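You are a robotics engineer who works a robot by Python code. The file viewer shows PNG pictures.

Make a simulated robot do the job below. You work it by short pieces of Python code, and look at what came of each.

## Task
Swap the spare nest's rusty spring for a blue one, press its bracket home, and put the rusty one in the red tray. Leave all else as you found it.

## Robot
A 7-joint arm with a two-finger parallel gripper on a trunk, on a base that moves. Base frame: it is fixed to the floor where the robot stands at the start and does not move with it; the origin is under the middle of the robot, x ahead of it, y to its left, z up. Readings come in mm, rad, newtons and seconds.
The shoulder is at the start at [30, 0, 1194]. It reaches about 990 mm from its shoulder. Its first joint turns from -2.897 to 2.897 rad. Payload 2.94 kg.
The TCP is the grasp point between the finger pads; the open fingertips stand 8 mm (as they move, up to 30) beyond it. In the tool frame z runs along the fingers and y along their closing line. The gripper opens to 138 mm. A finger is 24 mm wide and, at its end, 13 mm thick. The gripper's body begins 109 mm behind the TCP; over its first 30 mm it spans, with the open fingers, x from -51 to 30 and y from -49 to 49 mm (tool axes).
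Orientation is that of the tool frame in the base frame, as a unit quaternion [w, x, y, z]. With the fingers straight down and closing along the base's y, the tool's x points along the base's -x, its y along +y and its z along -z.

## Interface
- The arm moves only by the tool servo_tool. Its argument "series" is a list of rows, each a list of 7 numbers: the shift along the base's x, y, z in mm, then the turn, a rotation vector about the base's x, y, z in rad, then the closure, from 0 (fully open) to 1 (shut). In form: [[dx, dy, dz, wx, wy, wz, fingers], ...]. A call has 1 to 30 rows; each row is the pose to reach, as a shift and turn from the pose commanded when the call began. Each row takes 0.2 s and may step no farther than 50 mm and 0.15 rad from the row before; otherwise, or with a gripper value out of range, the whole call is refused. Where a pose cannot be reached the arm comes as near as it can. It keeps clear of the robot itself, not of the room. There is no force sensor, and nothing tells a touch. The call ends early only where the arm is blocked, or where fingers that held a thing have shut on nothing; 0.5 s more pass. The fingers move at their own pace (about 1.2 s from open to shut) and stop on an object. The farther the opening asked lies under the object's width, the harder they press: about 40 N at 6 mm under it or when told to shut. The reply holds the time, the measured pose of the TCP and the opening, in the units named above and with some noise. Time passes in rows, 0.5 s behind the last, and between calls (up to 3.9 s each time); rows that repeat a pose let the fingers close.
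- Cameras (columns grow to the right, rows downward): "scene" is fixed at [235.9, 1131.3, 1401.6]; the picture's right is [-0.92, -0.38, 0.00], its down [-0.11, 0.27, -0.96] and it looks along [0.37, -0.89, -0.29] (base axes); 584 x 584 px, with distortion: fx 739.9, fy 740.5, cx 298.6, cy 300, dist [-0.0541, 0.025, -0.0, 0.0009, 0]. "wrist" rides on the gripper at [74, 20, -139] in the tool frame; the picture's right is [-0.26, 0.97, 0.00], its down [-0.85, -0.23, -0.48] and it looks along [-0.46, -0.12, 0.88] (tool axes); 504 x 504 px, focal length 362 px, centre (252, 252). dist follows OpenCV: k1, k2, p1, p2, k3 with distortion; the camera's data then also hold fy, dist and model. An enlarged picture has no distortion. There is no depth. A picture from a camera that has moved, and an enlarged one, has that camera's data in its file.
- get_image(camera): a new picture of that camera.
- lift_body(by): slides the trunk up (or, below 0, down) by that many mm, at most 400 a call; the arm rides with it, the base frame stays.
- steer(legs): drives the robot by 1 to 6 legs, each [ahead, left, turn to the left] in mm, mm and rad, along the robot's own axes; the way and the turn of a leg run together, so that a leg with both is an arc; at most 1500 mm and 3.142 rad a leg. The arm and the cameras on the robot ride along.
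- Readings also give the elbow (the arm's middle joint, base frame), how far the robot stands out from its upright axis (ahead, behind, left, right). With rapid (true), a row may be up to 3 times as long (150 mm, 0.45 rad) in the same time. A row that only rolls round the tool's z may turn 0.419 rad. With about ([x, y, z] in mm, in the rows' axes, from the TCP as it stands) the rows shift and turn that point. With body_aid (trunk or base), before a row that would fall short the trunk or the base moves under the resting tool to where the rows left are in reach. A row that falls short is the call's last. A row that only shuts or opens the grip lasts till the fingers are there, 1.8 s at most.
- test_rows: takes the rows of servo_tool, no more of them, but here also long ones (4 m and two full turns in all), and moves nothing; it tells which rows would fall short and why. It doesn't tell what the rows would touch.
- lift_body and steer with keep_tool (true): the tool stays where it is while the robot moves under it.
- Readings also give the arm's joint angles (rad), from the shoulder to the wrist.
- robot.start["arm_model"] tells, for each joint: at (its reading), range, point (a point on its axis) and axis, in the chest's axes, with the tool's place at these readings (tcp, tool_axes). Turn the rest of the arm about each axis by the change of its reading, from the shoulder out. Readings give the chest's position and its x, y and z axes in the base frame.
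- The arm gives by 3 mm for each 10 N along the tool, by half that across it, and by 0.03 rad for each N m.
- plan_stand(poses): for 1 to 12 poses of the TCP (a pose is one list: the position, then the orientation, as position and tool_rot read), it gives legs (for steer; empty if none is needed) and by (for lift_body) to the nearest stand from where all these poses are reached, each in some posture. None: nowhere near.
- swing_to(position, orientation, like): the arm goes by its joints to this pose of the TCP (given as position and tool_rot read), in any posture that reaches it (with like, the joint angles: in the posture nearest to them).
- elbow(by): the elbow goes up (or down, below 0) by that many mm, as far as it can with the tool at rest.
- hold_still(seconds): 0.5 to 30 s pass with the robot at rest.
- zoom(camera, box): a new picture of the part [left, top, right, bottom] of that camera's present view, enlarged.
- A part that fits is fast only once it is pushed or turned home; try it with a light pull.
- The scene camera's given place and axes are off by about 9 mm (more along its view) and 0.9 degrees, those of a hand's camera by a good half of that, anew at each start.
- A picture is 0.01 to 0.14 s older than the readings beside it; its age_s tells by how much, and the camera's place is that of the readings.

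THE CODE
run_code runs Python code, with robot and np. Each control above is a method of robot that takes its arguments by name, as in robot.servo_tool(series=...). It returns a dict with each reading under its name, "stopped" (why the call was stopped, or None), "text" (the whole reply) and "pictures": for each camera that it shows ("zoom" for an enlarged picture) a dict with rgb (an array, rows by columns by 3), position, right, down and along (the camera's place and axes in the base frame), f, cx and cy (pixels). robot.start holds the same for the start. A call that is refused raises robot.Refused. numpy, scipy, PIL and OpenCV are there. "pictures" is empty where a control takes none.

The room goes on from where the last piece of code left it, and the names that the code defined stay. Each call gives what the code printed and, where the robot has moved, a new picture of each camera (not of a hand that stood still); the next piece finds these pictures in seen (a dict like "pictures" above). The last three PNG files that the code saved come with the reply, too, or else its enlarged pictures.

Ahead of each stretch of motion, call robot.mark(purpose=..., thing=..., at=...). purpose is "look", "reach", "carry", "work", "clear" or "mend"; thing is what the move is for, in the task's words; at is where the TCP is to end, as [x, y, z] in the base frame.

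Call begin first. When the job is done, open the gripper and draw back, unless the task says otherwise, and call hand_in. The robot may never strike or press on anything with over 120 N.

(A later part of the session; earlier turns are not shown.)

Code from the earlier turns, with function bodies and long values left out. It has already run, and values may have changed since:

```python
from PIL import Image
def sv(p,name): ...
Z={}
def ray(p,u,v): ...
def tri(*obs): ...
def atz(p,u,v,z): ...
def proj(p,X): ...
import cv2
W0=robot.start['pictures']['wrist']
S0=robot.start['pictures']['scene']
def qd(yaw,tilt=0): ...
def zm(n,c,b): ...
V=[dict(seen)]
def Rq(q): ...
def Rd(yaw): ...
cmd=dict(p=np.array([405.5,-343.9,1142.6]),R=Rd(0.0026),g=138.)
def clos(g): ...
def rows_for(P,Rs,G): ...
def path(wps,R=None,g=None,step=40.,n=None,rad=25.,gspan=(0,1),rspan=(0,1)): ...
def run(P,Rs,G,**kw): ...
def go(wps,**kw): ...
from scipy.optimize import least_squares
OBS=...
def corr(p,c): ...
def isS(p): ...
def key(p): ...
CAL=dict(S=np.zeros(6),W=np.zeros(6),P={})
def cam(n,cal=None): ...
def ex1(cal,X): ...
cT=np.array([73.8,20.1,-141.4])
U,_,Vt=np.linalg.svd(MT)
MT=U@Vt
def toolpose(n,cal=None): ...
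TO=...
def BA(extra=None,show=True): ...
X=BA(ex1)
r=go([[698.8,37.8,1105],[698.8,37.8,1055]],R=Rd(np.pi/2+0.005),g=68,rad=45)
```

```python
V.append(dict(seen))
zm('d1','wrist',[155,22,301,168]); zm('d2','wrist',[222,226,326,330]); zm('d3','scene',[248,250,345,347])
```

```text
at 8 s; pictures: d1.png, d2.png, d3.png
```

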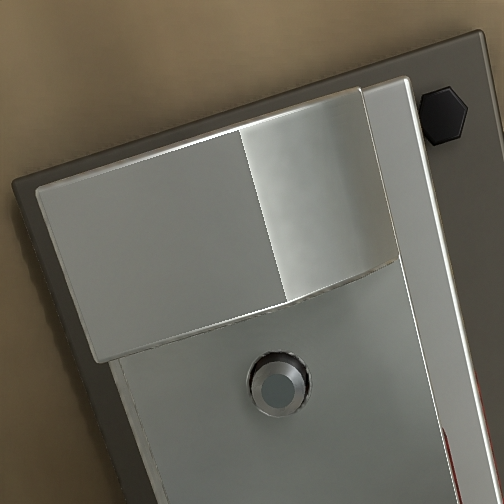

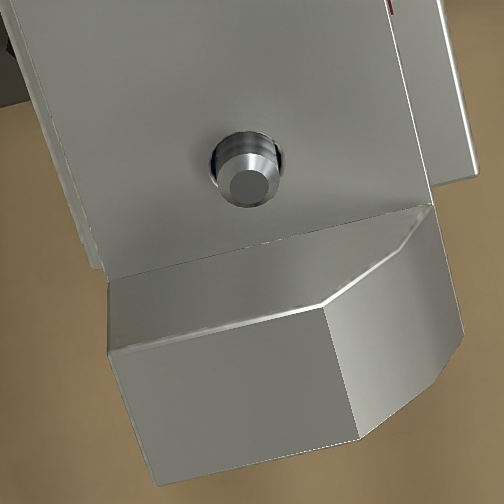

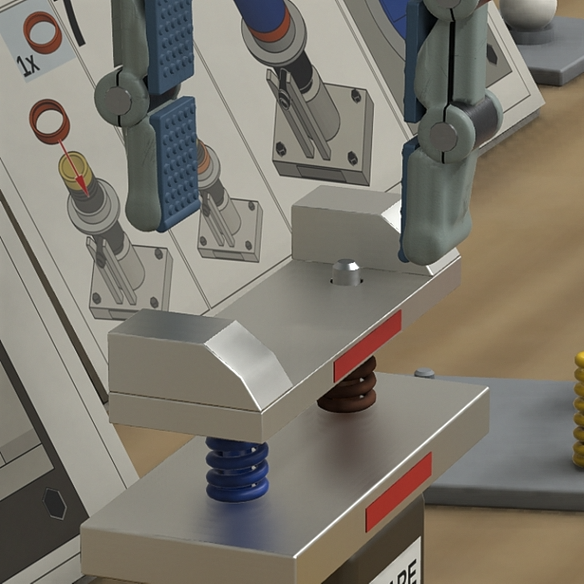

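```python
zm('d4','wrist',[135,205,219,289]); zm('d5','wrist',[300,160,384,244]); print(toolpose('d4')[0])
```

```text
[ 698.97   37.12 1055.57]
at 8 s; pictures: d4.png, d5.png
```

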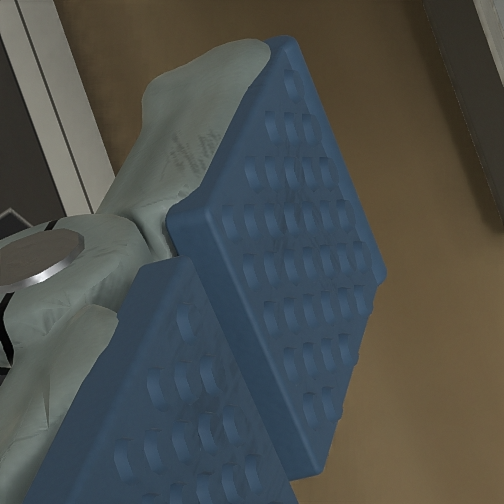

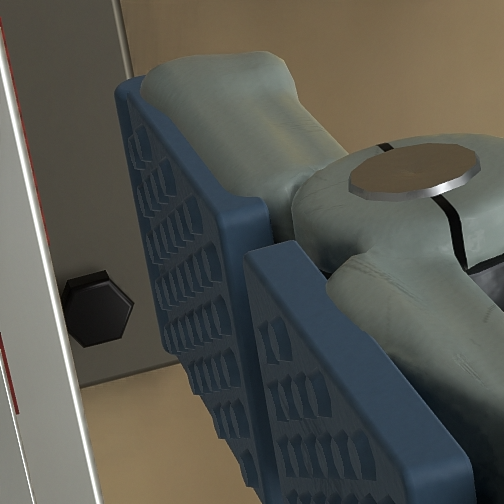

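```python
def add(n,*o): OBS.setdefault(n,[]).extend(o)
add('pin_m',('d1',278,391),('d3',346,261)); add('pin_p',('c5',227,271),('d2',249,186))
add('m_ob',('d1',35,190)); add('m_ib',('d1',96,364)); add('m_of',('d1',240,130)); add('m_if',('d1',287,302))
add('p_ib',('d2',108,352)); add('p_ob',('d2',157,486)); add('p_if',('d2',323,305)); add('p_of',('d2',360,439))
add('br_fm',('d1',362,87)); add('lp_fm',('d1',409,76)); add('lp_fp',('d2',479,176)); add('foot_fm',('d1',484,30)); add('bolt_fp',('d5',102,315,2.5))
OBS['p_ib'][1]=('c6',139,201,3)
TO+=[('d4','d4',69.6,1,-1,0,294,33,4),('d4','d4',69.6,-1,-1,0,388,278,4),('d4','d4',69.6,1,-1,1,210,205,6),('d4','d4',69.6,-1,-1,1,322,476,6),
('d5','d4',69.6,1,1,0,113,82,4),('d5','d4',69.6,-1,1,0,163,352,4),('d5','d4',69.6,1,1,1,220,212,6),
('d3','d4',69.6,1,-1,0,198,212,2),('d3','d4',69.6,-1,-1,0,165,231,2),('d3','d4',69.6,1,-1,1,195,95,2),('d3','d4',69.6,-1,-1,1,162,111,2),('d3','d4',69.6,-1,1,0,399,261,2),('d3','d4',69.6,-1,1,1,403,142,2)]
def ex1(cal,X):
    z=np.array([X[n][2] for n in ['m_ob','m_ib','m_of','m_if','p_ob','p_ib','p_of','p_if']]); z2=np.array([X[n][2] for n in ['pl_fp','pl_fm','pl_bp','pl_bm']])
    return np.r_[(z-z.mean())/0.6,(z2-z2.mean())/0.3,(X['lp_fm'][2]-X['lp_fp'][2])/0.2,(X['bolt_fm'][2]-X['bolt_fp'][2])/0.2,(X['peg_fm'][2]-X['peg_bm'][2])/0.2,(X['peg_bp'][2]-X['peg_bm'][2])/0.2,(X['pin_m'][2]-X['pin_p'][2])/0.1]
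X=BA(ex1); print(toolpose('d4')[0])
for n,a,b,z in [('d2',(209,163),(285,155),1004.7),('d2',(216,183),(281,177),1007.5),('d1',(246,387),(311,380),1004.7),('d1',(251,393),(305,386),1007.5)]:
    A,B=atz(cam(n),*a,z),atz(cam(n),*b,z); print(n,(A+B)/2,np.linalg.norm(A-B))
# set-down place overlay
im=np.array(Z['W0']['rgb']); r=robot.zoom(camera='scene',box=[130,300,400,520]); p=r['pictures']['zoom']; im=np.ascontiguousarray(p['rgb']).astype('uint8')
c=np.array([670,225,880]); pts=proj(cam(p),c+np.array([[-22,-74,0],[22,-74,0],[22,74,0],[-22,74,0]])); cv2.polylines(im,[pts.astype(np.int32)],True,(255,0,0),1); Image.fromarray(im).save('ov.png')
```

```text
cost 48.83309387175871 S [2.09 3.62 5.5 ] [-1.46 -0.42 -0.04] W [-3.78  6.44 -0.93] [0.05 0.45 0.65] sdW [0.34 0.62 1.12]
w 12.153702668195203 {(69.6, 0): array([34.93, 27.39]), (69.6, 1): array([35.97, -6.17]), (112.1, 0): array([56.12, 18.52]), (112.1, 1): array([ 57.37, -14.39]), (138.2, 0): array([69.43,  8.13])}
pad res [-0.4 -0.3  0.1 -0.4  0.1 -0.7  0.1 -0.4  0.1 -0.2  0.1 -0.5 -0.1  0.7 -0.4 -0.4 -0.1 -0.5  0.7 -0.8 -0.4  1.   0.6 -0.1  0.6 -0.5  0.4 -0.3 -0.
 -0.8  1.4  2.  -1.2 -0.1 -0.5 -0.   0.  -0.6 -0.7  1.3  0.5  1.7 -0.1  0.1  0.4 -0.7 -0.9  1.3  1.3 -1.7  0.2  0.6  0.6 -0.4 -0.7  2.5 -0.2  0.1
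 -0.2  0.8]
peg_fm [ 637.43 -256.76  896.61] [0.69 0.61 1.38] [1.2, 0.3, 1.0]
green [ 621.45 -198.82  906.71] [0.6  0.54 1.35] [1.2, 0.5, 1.2, 1.4]
pl_fp [ 592.04 -181.89  887.47] [0.6  0.54 1.34] [0.5, 0.6, 1.7, 1.9]
pl_fm [ 620.   -286.03  887.45] [0.73 0.63 1.36] [0.6, 0.8, 0.3]
pl_bm [ 791.94 -239.93  887.45] [0.99 0.76 1.39] [0.6, 0.5]
pl_bp [ 763.54 -135.64  887.45] [0.89 0.72 1.39] [0.3, 0.4]
peg_bm [ 762.36 -223.06  896.58] [0.77 0.7  1.38] [0.3, 0.3, 0.7, 0.2]
peg_bp [ 747.05 -165.28  896.59] [0.8  0.69 1.39] [0.4, 0.5]
blue [ 699.24 -240.02  914.95] [0.7  0.65 1.41] [1.5, 0.7, 1.5]
yellow [ 683.58 -181.95  925.47] [0.64 0.59 1.37] [1.1, 0.6, 1.5]
foot_fm [645.49 -40.34 887.5 ] [0.54 0.53 1.34] [0.9, 0.4, 1.2, 0.5, 0.6]
bolt_fm [658.23 -27.3  891.25] [0.56 0.58 1.34] [0.4, 0.6, 1.0, 0.7]
bolt_fp [656.78 104.98 891.32] [0.67 0.72 1.35] [1.3, 1.3, 3.2]
lp_fm [668.28 -35.28 964.18] [0.45 0.44 1.28] [0.5, 0.7, 0.7]
lp_fm_bot [668.17 -35.28 950.67] [0.49 0.5  1.3 ] [0.3, 0.5]
lp_fp [667.46 113.3  964.16] [0.54 0.64 1.29] [0.7, 0.3, 0.4]
pin_m [ 699.61   -0.65 1009.04] [0.44 0.45 1.27] [2.7, 0.8, 1.0, 1.7]
m_ob [ 721.88  -34.99 1020.16] [0.44 0.42 1.27] [0.7, 1.9, 1.1]
m_ib [ 721.86  -12.58 1020.16] [0.45 0.44 1.27] [1.1, 0.5, 1.0]
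m_of [ 694.25  -34.64 1020.34] [0.41 0.41 1.26] [0.6, 1.0, 0.3]
m_if [ 694.16  -13.23 1020.36] [0.42 0.42 1.26] [0.7, 0.1, 0.6]
p_ib [ 720.79   91.23 1020.51] [0.53 0.67 1.33] [0.7, 6.3, 0.7]
p_ob [ 720.76  114.12 1019.91] [0.53 0.65 1.29] [0.8, 0.7, 0.9]
p_if [ 693.25   91.43 1020.7 ] [0.49 0.6  1.28] [0.8, 2.2, 0.4]
p_of [ 693.28  113.63 1020.06] [0.51 0.65 1.28] [0.8, 0.5, 0.4]
br_fm [ 677.52  -35.33 1003.86] [0.42 0.41 1.26] [0.4, 0.7, 0.6]
br_fm_bot [677.54 -35.04 994.97] [0.45 0.47 1.28] [0.0, 0.0]
pin_p [ 698.91   79.29 1009.04] [0.5  0.58 1.27] [1.3, 0.8]
[ 699.03   36.78 1055.69]
d2 [ 698.63   77.79 1004.7 ] 9.803195227656474
d2 [ 698.97   79.25 1007.5 ] 8.309247503096385
d1 [ 699.58   -0.8  1004.7 ] 9.919434191842514
d1 [ 699.68   -0.45 1007.5 ] 8.164204093787168
at 8 s; pictures: ov.png
```

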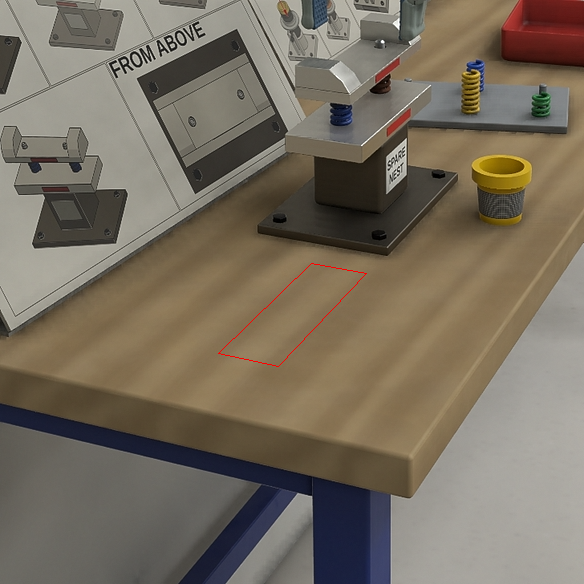

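```python
GB=np.array([699.1,39.8,1024.0])
robot.mark(purpose='reach',thing="spare nest's bracket",at=GB.tolist())
P,Rs,G=path([GB],g=56,n=4)
r=run(P+[P[-1]],Rs+[Rs[-1]],G+[34])
zm('e1','scene',[248,265,345,362]); zm('e2','wrist',[135,30,455,350]); print(toolpose('e2')[0])
```

```text
stopped: None | t 9.3 pos [699.4, 40.3, 1026.0] cmd [ 699.1   39.8 1024. ] rot err(mrad) [-0.   -0.    0.66] gap 45.0 
 joints [-0.398, 0.604, -0.197, 1.593, 0.136, 0.958, -1.415] chest [152.8, -98.0, 1195.2]
[ 698.8    41.07 1025.91]
at 9 s; pictures: scene, wrist, e1.png, e2.png
```

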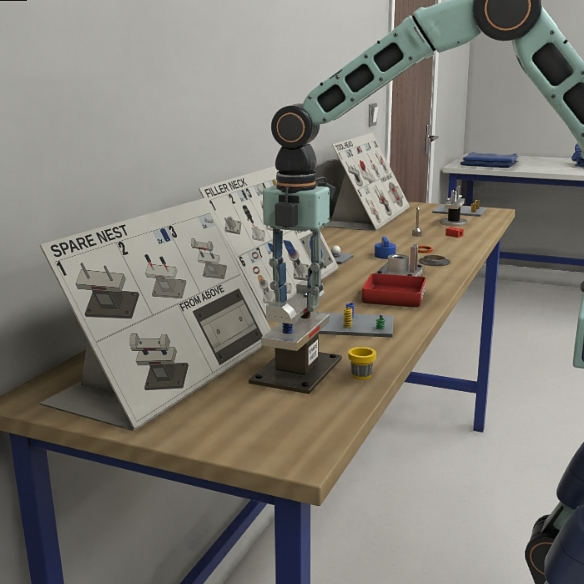

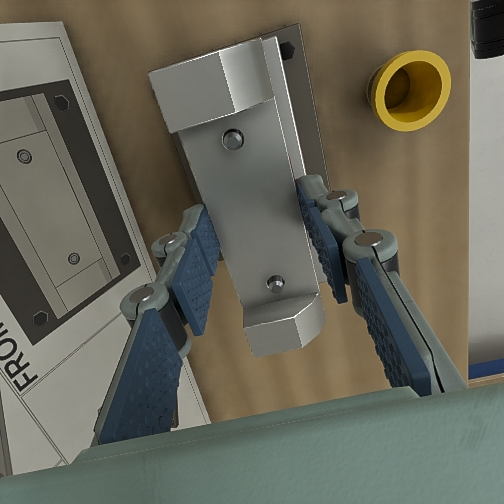

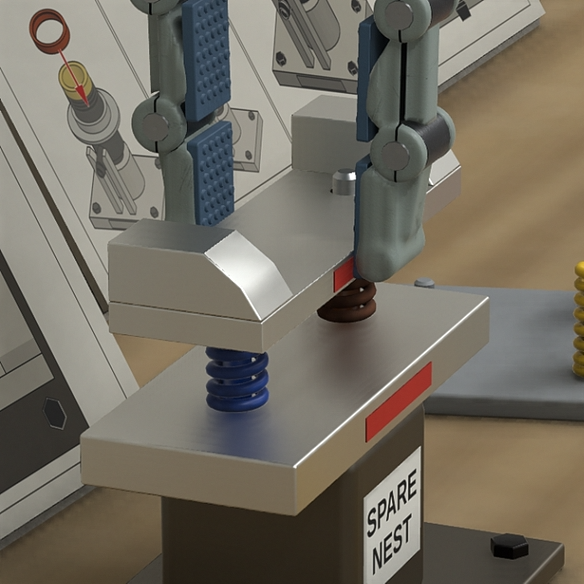

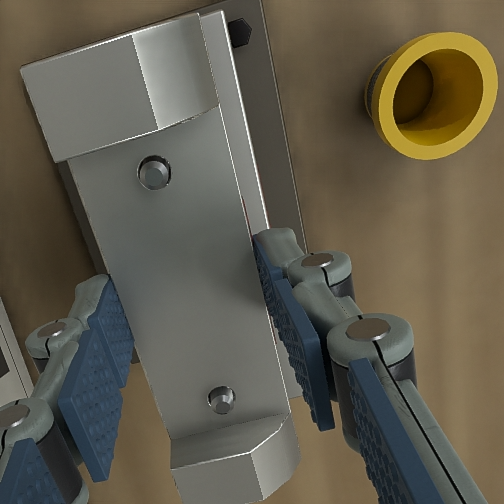

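```python
zm('g1','wrist',[190,97,274,181]); zm('g2','wrist',[234,240,318,324]); zm('g0','wrist',[135,30,465,360])
robot.mark(purpose='work',thing="spare nest's bracket (pull it off its pins)",at=(GB+[0,0,30]).tolist())
r=go([GB+[0,0,30]],n=8)
zm('h1','scene',[248,250,345,347]); zm('h2','wrist',[135,30,465,360]); print(toolpose('h2')[0])
```

```text
stopped: stopped in row 8: the held thing left the tool; the commanded pose is now the measured one | t 11.1 pos [699.0, 39.7, 1054.4] cmd [ 699.1   39.8 1054. ] rot err(mrad) [-1.42  1.41  0.66] gap 34.0 
 joints [-0.398, 0.565, -0.197, 1.567, 0.122, 1.021, -1.408] chest [152.7, -98.0, 1195.2]
t: 11.1
position: [699.0, 39.7, 1054.4]
tool_rot: [0.001, 0.709, -0.705, 0.0]
finger_gap: 34.0
joint angles: [-0.398, 0.565, -0.197, 1.567, 0.122, 1.021, -1.408]
elbow: [389.5, -18.6, 1481.2]
joints allow a turn about the tool's z of: [5.061, -2.443]
trunk travel left (down, up): [-415.0, 39.0]
robot x, y, heading: [153.8, -99.5, 0.002]
stands out: [595.0, 283.0, 283.0, 283.0]
chest position: [152.7, -98.0, 1195.2]
chest axes: [[1.0, 0.0026, 0.0], [-0.0026, 1.0, 0.0], [0.0, 0.0, 1.0]]
stopped in row 8: the held thing left the tool; the commanded pose is now the measured one
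[ 699.55   39.44 1053.06]
at 11 s; pictures: scene, wrist, g0.png, h1.png, h2.png
```

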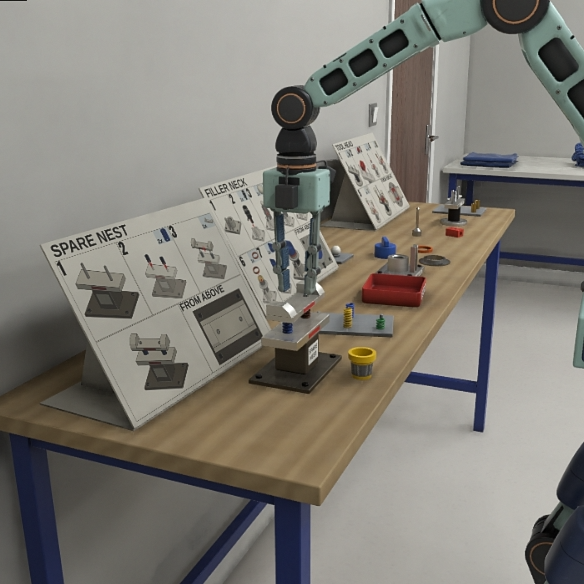

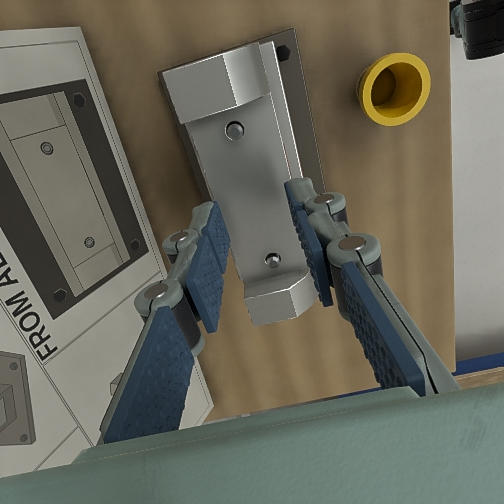

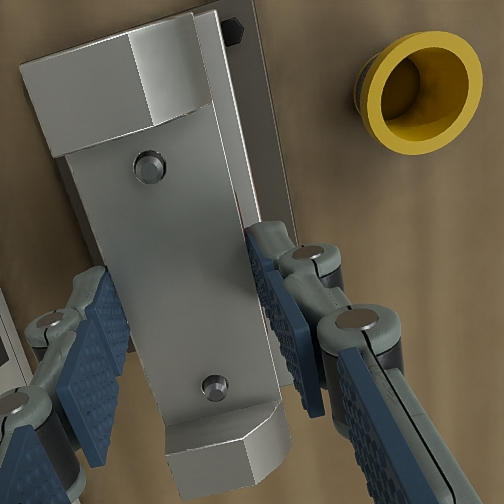

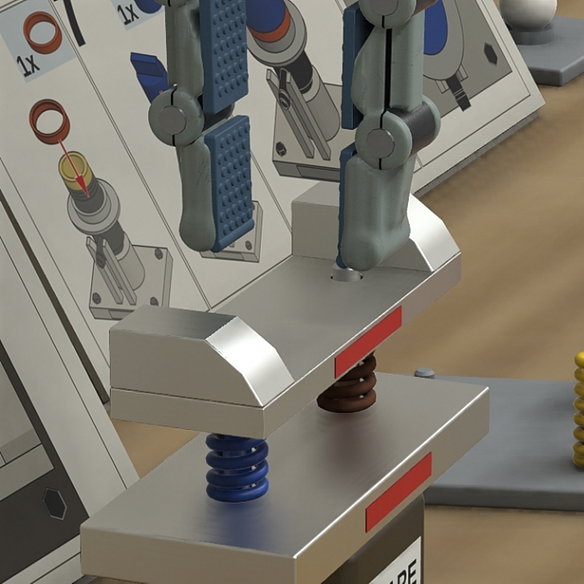

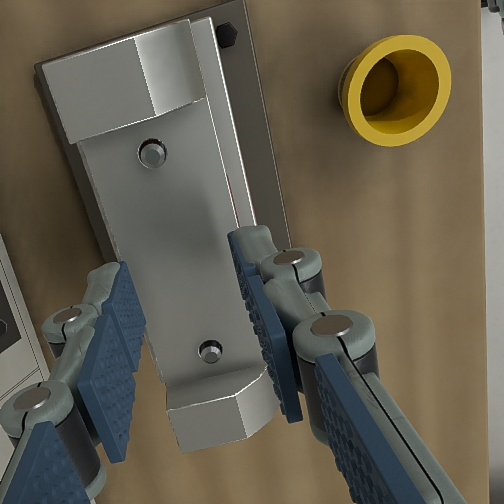

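```python
cmd.update(p=np.array([699.2,39.6,1053.8]))
zm('i1','wrist',[192,88,276,172]); zm('i2','wrist',[230,218,314,302]); zm('i3','scene',[50,240,147,337])
def mont(names,out):
    Image.fromarray(np.concatenate([np.asarray(Z[n]['rgb']).astype('uint8') for n in names],1)).save(out)
mont(['g1','i1'],'m1.png'); mont(['g2','i2'],'m2.png')
```

```text
at 11 s; pictures: i3.png, m1.png, m2.png
```

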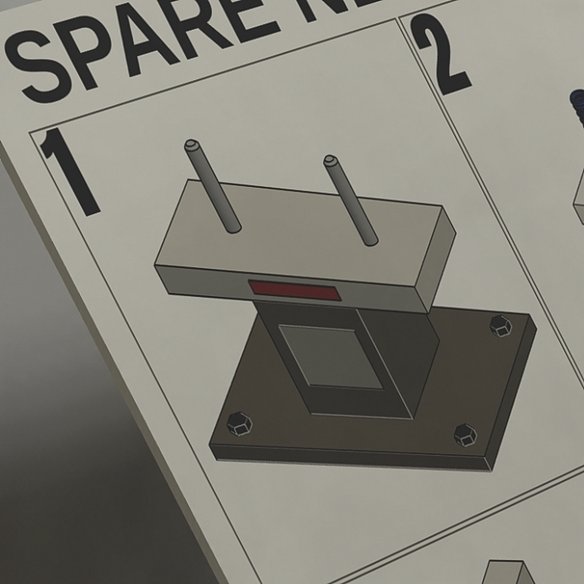

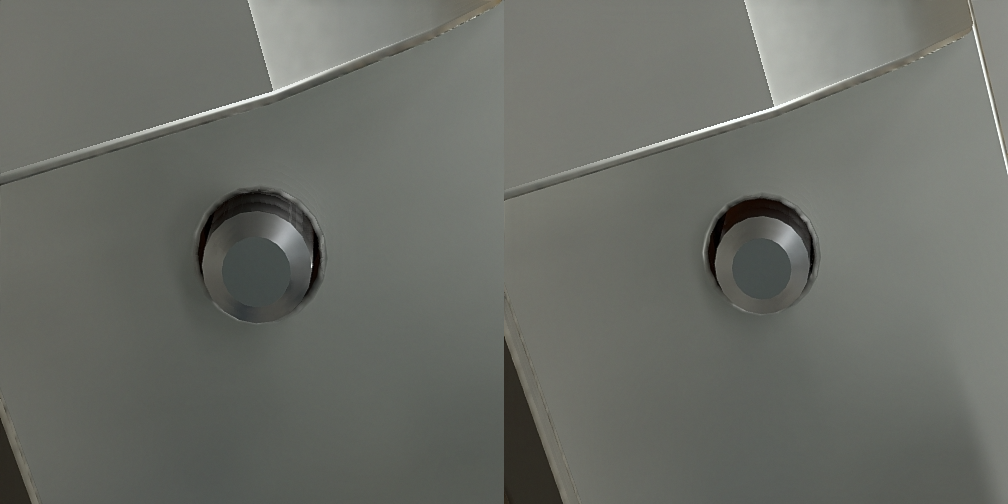

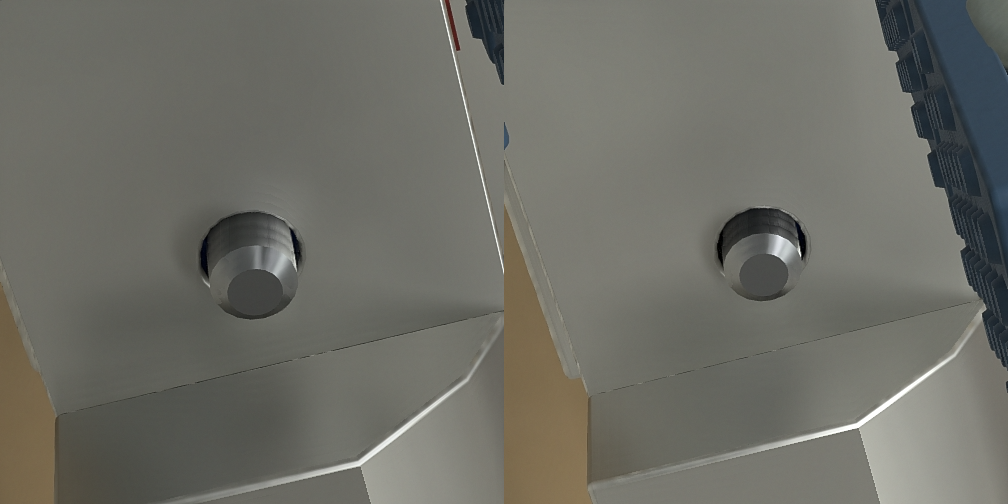

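```python
def gray(n): return cv2.cvtColor(np.asarray(Z[n]['rgb']).astype('uint8'),cv2.COLOR_RGB2GRAY).astype(np.float32)
def shift(a,b,u,v,h=14,s=14,off=(0,0)):
    A,B=cv2.GaussianBlur(gray(a),(0,0),1),cv2.GaussianBlur(gray(b),(0,0),1); u2,v2=u+off[0],v+off[1]
    m=cv2.matchTemplate(B[v2-h-s:v2+h+s+1,u2-h-s:u2+h+s+1],A[v-h:v+h+1,u-h:u+h+1],cv2.TM_CCOEFF_NORMED)
    m2=cv2.resize(m,None,fx=10,fy=10,interpolation=cv2.INTER_CUBIC); j,i=np.unravel_index(m2.argmax(),m2.shape)
    return np.array([(i+.5)/10-.5-s,(j+.5)/10-.5-s,m.max()])
for n,u,v in [('p back',112,396),('p front',262,425),('p top',110,335),('m top',293,206),('m top2',324,187),('m front',458,278),('red l',335,370),('red r',400,322),('lp',295,558),('lp2',487,390),('blue',238,485),('blue up',238,460),('rust',350,398),('rust up',362,378)]:
    print(n,shift('d3','h1',u,v,h=11,s=10))
a=np.asarray(Z['d3']['rgb']).astype('uint8')[240:520,90:480];b=np.asarray(Z['h1']['rgb']).astype('uint8')[240:520,90:480]
Image.fromarray(cv2.resize(np.concatenate([a,b],1),None,fx=2,fy=2,interpolation=cv2.INTER_CUBIC)).save('m1.png')
Image.fromarray(cv2.resize(np.asarray(Z['e1']['rgb']).astype('uint8')[0:340,110:480],None,fx=2.5,fy=2.5,interpolation=cv2.INTER_CUBIC)).save('m2.png')
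```

```text
p back [0.45 0.65 0.94]
p front [ 1.65 -4.25  0.98]
p top [ 0.75 -2.65  0.96]
m top [-0.25 -3.75  0.99]
m top2 [-5.35 -0.55  0.97]
m front [ 0.45 -4.75  0.96]
red l [ 0.65 -3.75  0.99]
red r [ 0.35 -3.85  0.99]
lp [-0.35  0.35  1.  ]
lp2 [-0.45  0.45  1.  ]
blue [-6.45  1.25  0.92]
blue up [-0.25  0.05  0.99]
rust [0.25 0.05 0.99]
rust up [-0.65 -1.45  0.85]
at 11 s; pictures: m1.png, m2.png
```

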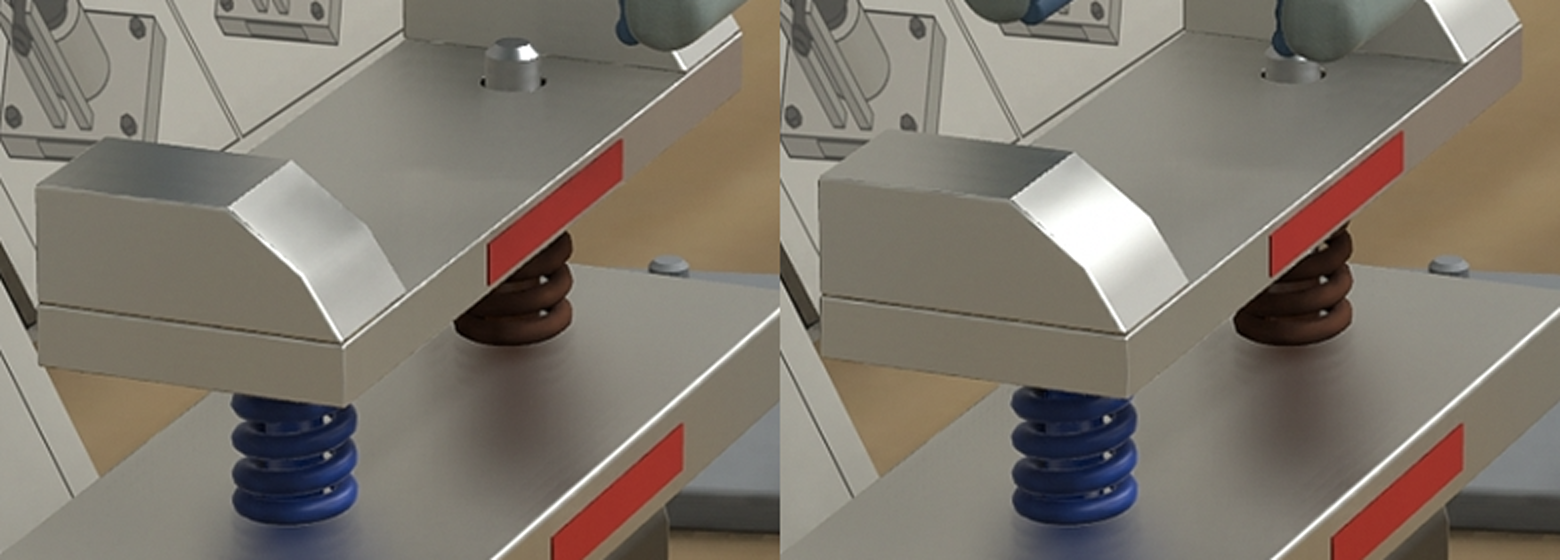

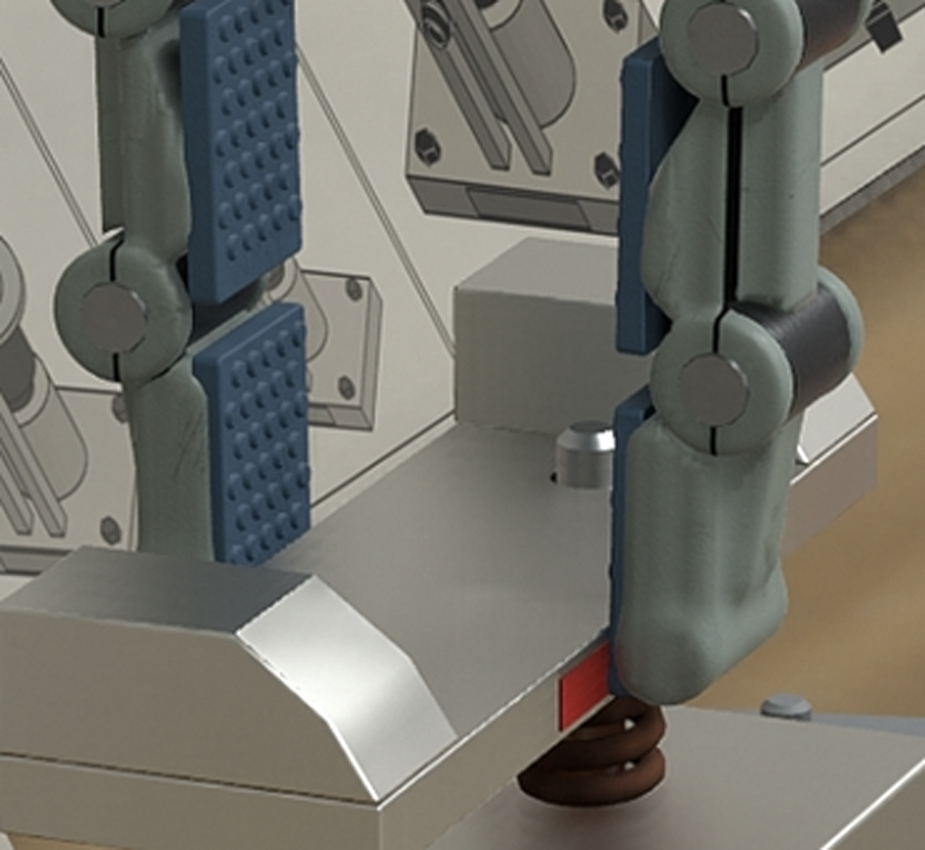

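```python
GD=np.array([698.9,39.3,1009.5])
robot.mark(purpose='mend',thing="spare nest's bracket (deeper grip after slip)",at=GD.tolist())
p0=cmd['p'].copy(); cmd['g']=58; P,Rs,G=path([GD],n=5)
r=run([p0]+P+[P[-1]],[Rs[0]]+Rs+[Rs[-1]],[58]+G+[0])
zm('j1','scene',[248,250,345,347]); zm('j2','wrist',[135,30,475,370]); print(toolpose('j2')[0])
def brk(n):
    for k,u,v in [('p front',262,425),('p top',205,345),('m top',293,206),('m front',458,278),('lp',295,558)]: print(k,shift('d3',n,u,v,h=11,s=14),end='; ')
brk('j1')
```

```text
stopped: None | t 14.1 pos [698.5, 37.7, 1009.6] cmd [ 698.9   39.3 1009.5] rot err(mrad) [-1.42  1.41  0.66] gap 44.3 
 joints [-0.386, 0.625, -0.182, 1.607, 0.131, 0.923, -1.415] chest [152.8, -98.0, 1195.2]
[ 699.17   38.46 1009.63]
p front [ 2.15 -3.75  0.97]; p top [ 2.25 -3.55  0.97]; m top [ 0.75 -3.45  0.98]; m front [  9.65 -11.45   0.69]; lp [-0.35  0.35  1.  ];
at 14 s; pictures: scene, wrist, j1.png, j2.png
```

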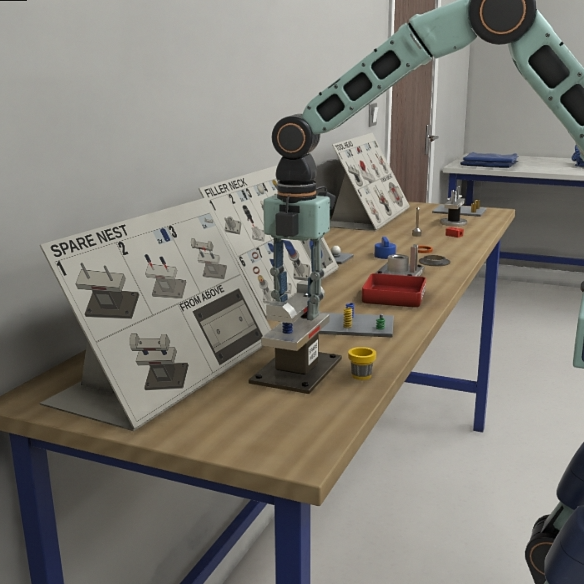

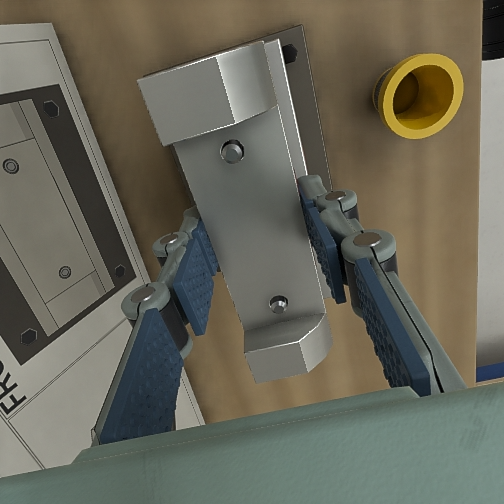

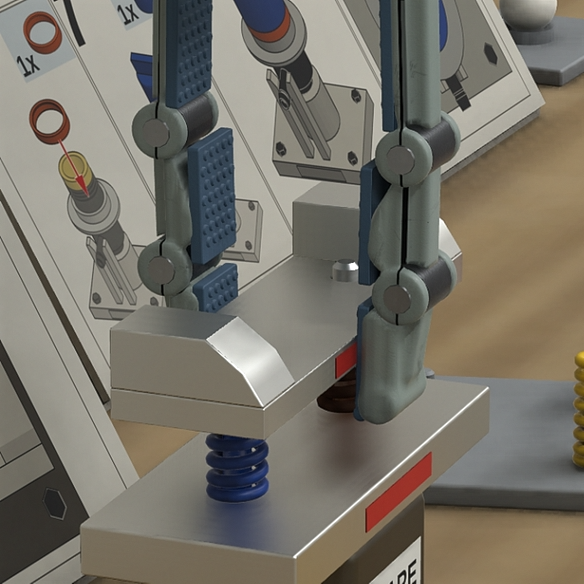

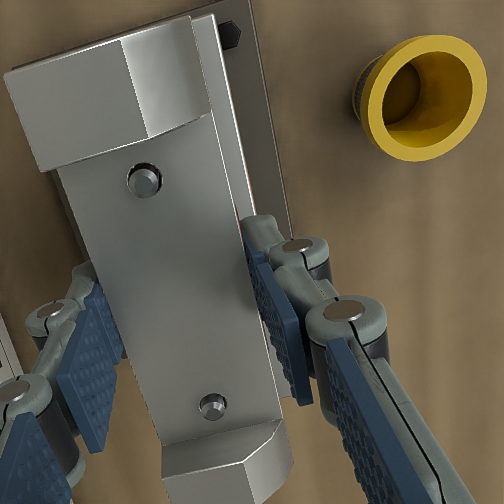

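```python
robot.mark(purpose='work',thing="spare nest's bracket (pull it out of its fit)",at=(GD+[0,0,10]).tolist())
r=go([GD+[0,0,10]],n=5)
zm('k1','scene',[248,250,345,347]); zm('k2','wrist',[135,30,475,370]); print(toolpose('k2')[0])
def brk(n,s=45):
    for k,u,v in [('p front',262,425),('p top',205,345),('m top',293,206)]: print(k,shift('d3',n,u,v,h=16,s=s),end='; ')
brk('k1')
```

```text
stopped: None | t 15.5 pos [699.3, 38.3, 1019.0] cmd [ 698.9   39.3 1019.5] rot err(mrad) [-1.42  1.41  0.66] gap 44.3 
 joints [-0.384, 0.611, -0.182, 1.6, 0.127, 0.944, -1.414] chest [152.9, -97.9, 1195.2]
[ 698.26   38.35 1017.13]
p front [  1.65 -36.75   0.96]; p top [  1.75 -36.35   0.97]; m top [45.35  3.55  0.81];
at 15 s; pictures: scene, wrist, k1.png, k2.png
```

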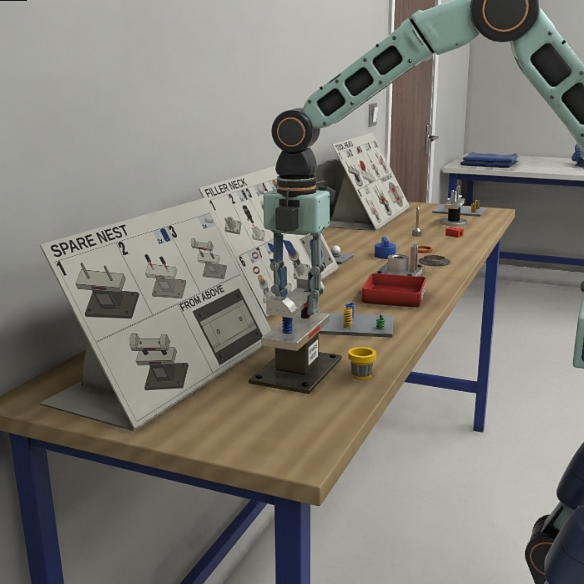

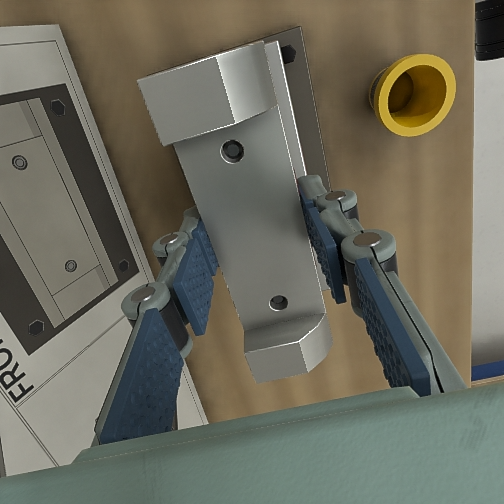

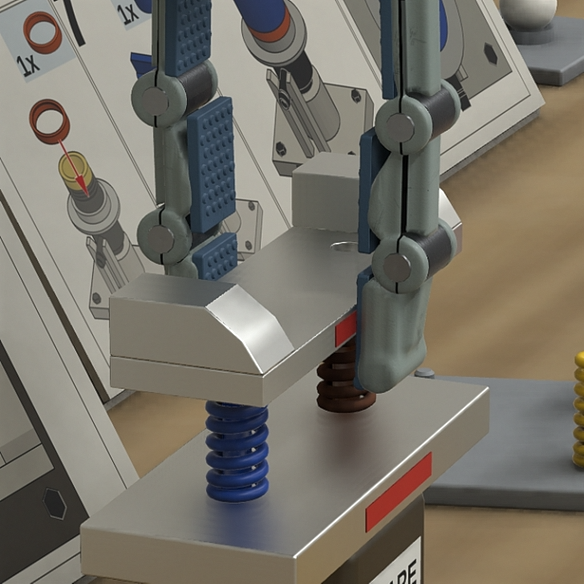

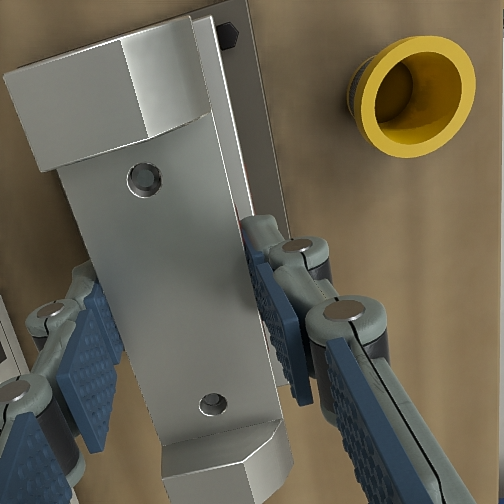

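```python
G2=np.array([698.9,39.9,1024.5])
robot.mark(purpose='mend',thing="spare nest's bracket (shift grip so it can be laid flat)",at=G2.tolist())
R0=cmd['R']
P=[GD+[0,0,7.5],GD+[0,0,3.5],GD+[0,0,2],GD+[0,0,2],GD+[0,0.1,6],G2-[0,0,3],G2]
r=run(P,[R0]*7,[0,0,0,54,54,54,54])
zm('l1','scene',[248,250,345,347]); zm('l2','wrist',[135,30,475,370]); print(toolpose('l2')[0]); brk('l1',25)
```

```text
stopped: None | t 17.4 pos [699.5, 38.9, 1024.5] cmd [ 698.9   39.9 1024.5] rot err(mrad) [-1.43  4.24  0.66] gap 54.5 
 joints [-0.384, 0.606, -0.178, 1.593, 0.122, 0.958, -1.408] chest [152.7, -98.1, 1195.2]
[ 699.74   38.39 1024.35]
p front [ 0.55 -4.45  0.95]; p top [ 0.45 -3.95  0.97]; m top [-0.55 -3.35  0.98];
at 17 s; pictures: scene, wrist, l1.png, l2.png
```

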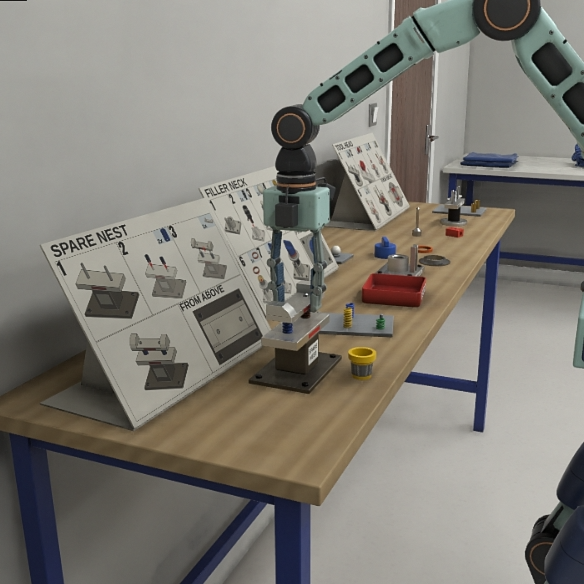

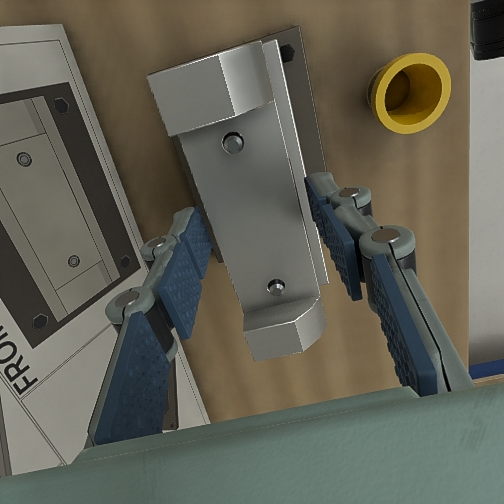

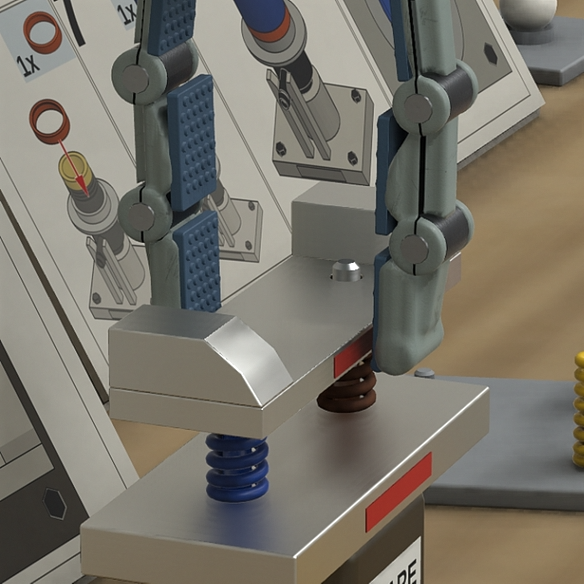

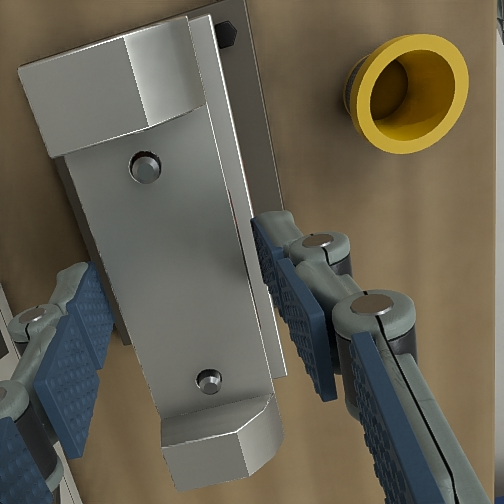

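```python
robot.mark(purpose='carry',thing="spare nest's bracket",at=(G2+[0,0,28]).tolist())
cmd['g']=0; P,Rs,G=path([G2+[0,0,28]],n=6)
r=run([G2]+P,[R0]+Rs,[0]+G)
zm('n1','scene',[248,250,345,347]); zm('n2','wrist',[135,30,475,370]); print(toolpose('n2')[0])
```

```text
stopped: None | t 19.6 pos [699.9, 40.4, 1050.1] cmd [ 698.9   39.9 1052.5] rot err(mrad) [-1.43  4.24  0.66] gap 44.8 
 joints [-0.386, 0.569, -0.178, 1.567, 0.112, 1.019, -1.398] chest [153.2, -98.7, 1195.3]
[ 697.96   40.32 1050.98]
at 20 s; pictures: scene, wrist, n1.png, n2.png
```

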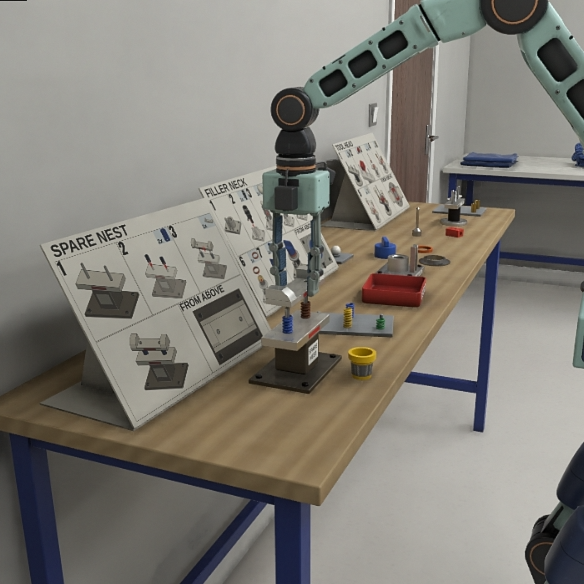

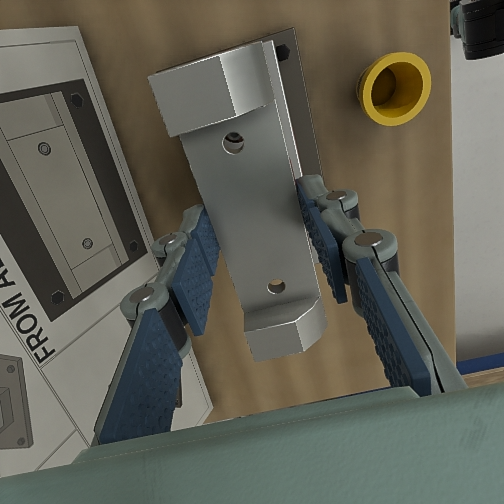

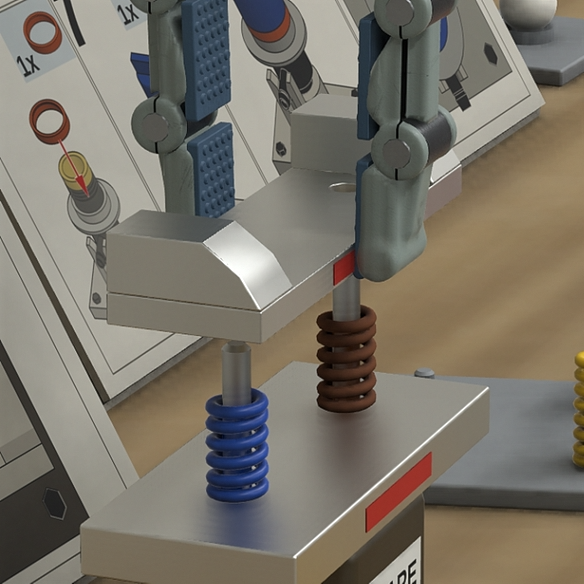

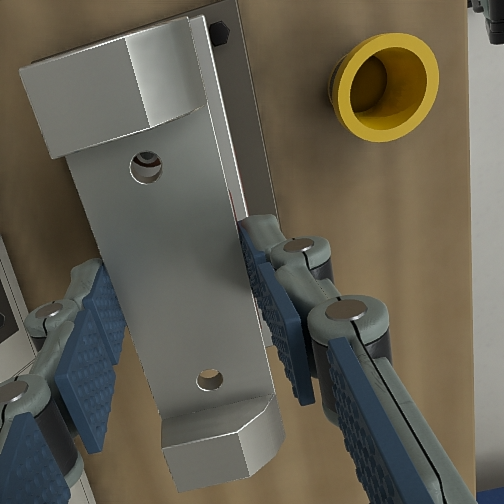

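```python
PB=np.array([660,228,909.5])
pl=path([[698.9,45,1062],[660,228,1062],PB+[0,0,8]],rad=[8,45],step=42)
P=pl[0]+[PB+[0,0,3],PB]; Rs=pl[1]+[R0]*2; G=pl[2]+[0,0]
print(np.array(P)); t=robot.test_rows(series=rows_for(P,Rs,G))['text']; print(t)
if 'every row' in t:
    P=pl[0][:-2]+[PB+[0,0,12],PB+[0,0,4],PB]; Rs=[R0]*len(P); G=[0]*len(P)
    robot.mark(purpose='carry',thing="spare nest's bracket (lay it aside)",at=PB.tolist())
    r=run(P,Rs,G)
    u,v=proj(cam(S0),[660,228,900]); zm('o1','scene',[u-55,v-55,u+55,v+55]); zm('o2','wrist',[135,30,475,370]); print(toolpose('o2')[0]); zm('o3','scene',[248,250,345,347])
```

```text
[[ 698.8    43.25 1057.89]
 [ 695.84   59.41 1062.  ]
 [ 690.3    85.44 1062.  ]
 [ 683.37  118.07 1062.  ]
 [ 675.5   155.09 1062.  ]
 [ 667.17  194.28 1061.2 ]
 [ 660.76  224.42 1038.88]
 [ 660.    228.   1001.46]
 [ 660.    228.    968.1 ]
 [ 660.    228.    941.49]
 [ 660.    228.    923.87]
 [ 660.    228.    917.5 ]
 [ 660.    228.    912.5 ]
 [ 660.    228.    909.5 ]]
every row is in reach
stopped: None | t 22.5 pos [660.5, 228.5, 909.7] cmd [660.  228.  909.5] rot err(mrad) [2.83 0.01 0.66] gap 44.8 
 joints [-0.677, 0.885, -0.127, 1.443, 0.14, 0.82, -1.072] chest [153.1, -98.7, 1194.8]
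[660.46 228.71 908.57]
at 22 s; pictures: scene, wrist, o1.png, o2.png, o3.png
```

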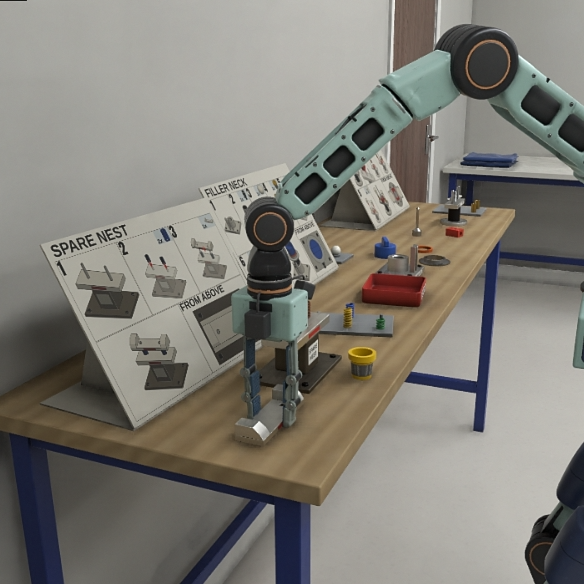

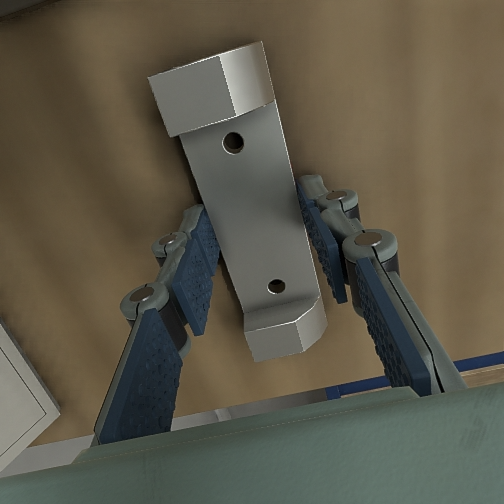

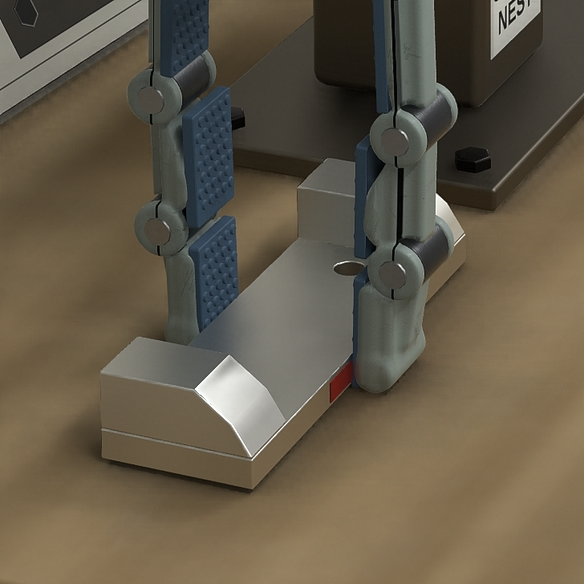

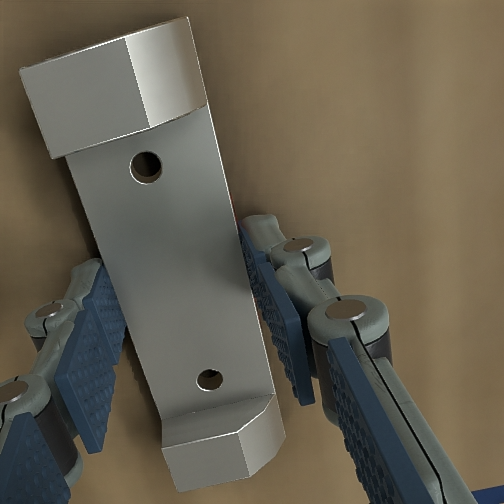

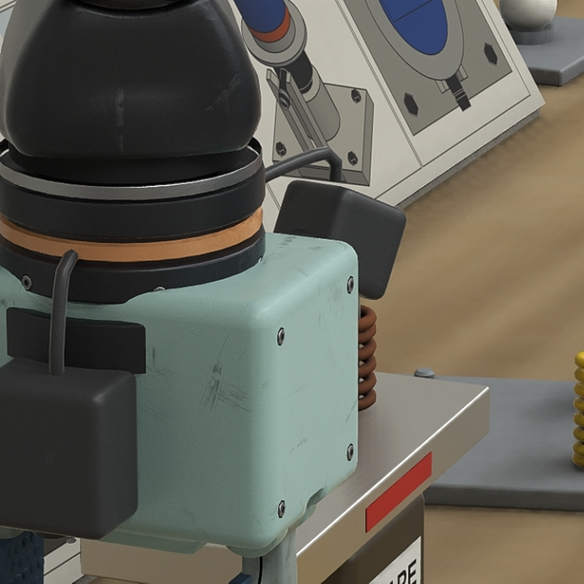

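```python
robot.mark(purpose='clear',thing="spare nest's bracket",at=(PB+[0,0,-0.8]).tolist())
r=run([PB+[0,0,-0.8]]*2,[R0]*2,[0,58])
zm('p1','scene',[u-55,v-55,u+55,v+55]); zm('p2','wrist',[135,30,475,370]); print(shift('o1','p1',251,470),shift('o1','p1',300,190),shift('o1','p1',393,275))
GS=np.array([699.4,-0.2,999.5])
robot.mark(purpose='reach',thing="rusty spring",at=GS.tolist())
r=go([[660,228,1065],[699.4,-0.2,1065],GS],g=38,rad=[70,40],step=45,gspan=(0.3,0.7))
zm('q1','scene',[248,250,345,347]); zm('q2','wrist',[170,160,350,340]); print(toolpose('q2')[0])
```

```text
stopped: None | t 23.1 pos [661.1, 227.5, 909.3] cmd [660.  228.  908.7] rot err(mrad) [2.83 0.01 0.66] gap 57.9 
 joints [-0.677, 0.888, -0.127, 1.442, 0.138, 0.82, -1.072] chest [152.9, -98.8, 1194.8]
[-1.25  4.35  0.98] [-0.25  1.75  0.94] [  4.25 -14.35   0.35]
stopped: None | t 26.4 pos [699.3, -1.7, 1000.6] cmd [699.4  -0.2 999.5] rot err(mrad) [-1.42  1.41  0.66] gap 38.3 
 joints [-0.328, 0.621, -0.199, 1.648, 0.147, 0.887, -1.503] chest [152.9, -98.6, 1194.8]
[699.52  -0.56 998.64]
at 26 s; pictures: scene, wrist, p2.png, q1.png, q2.png
```

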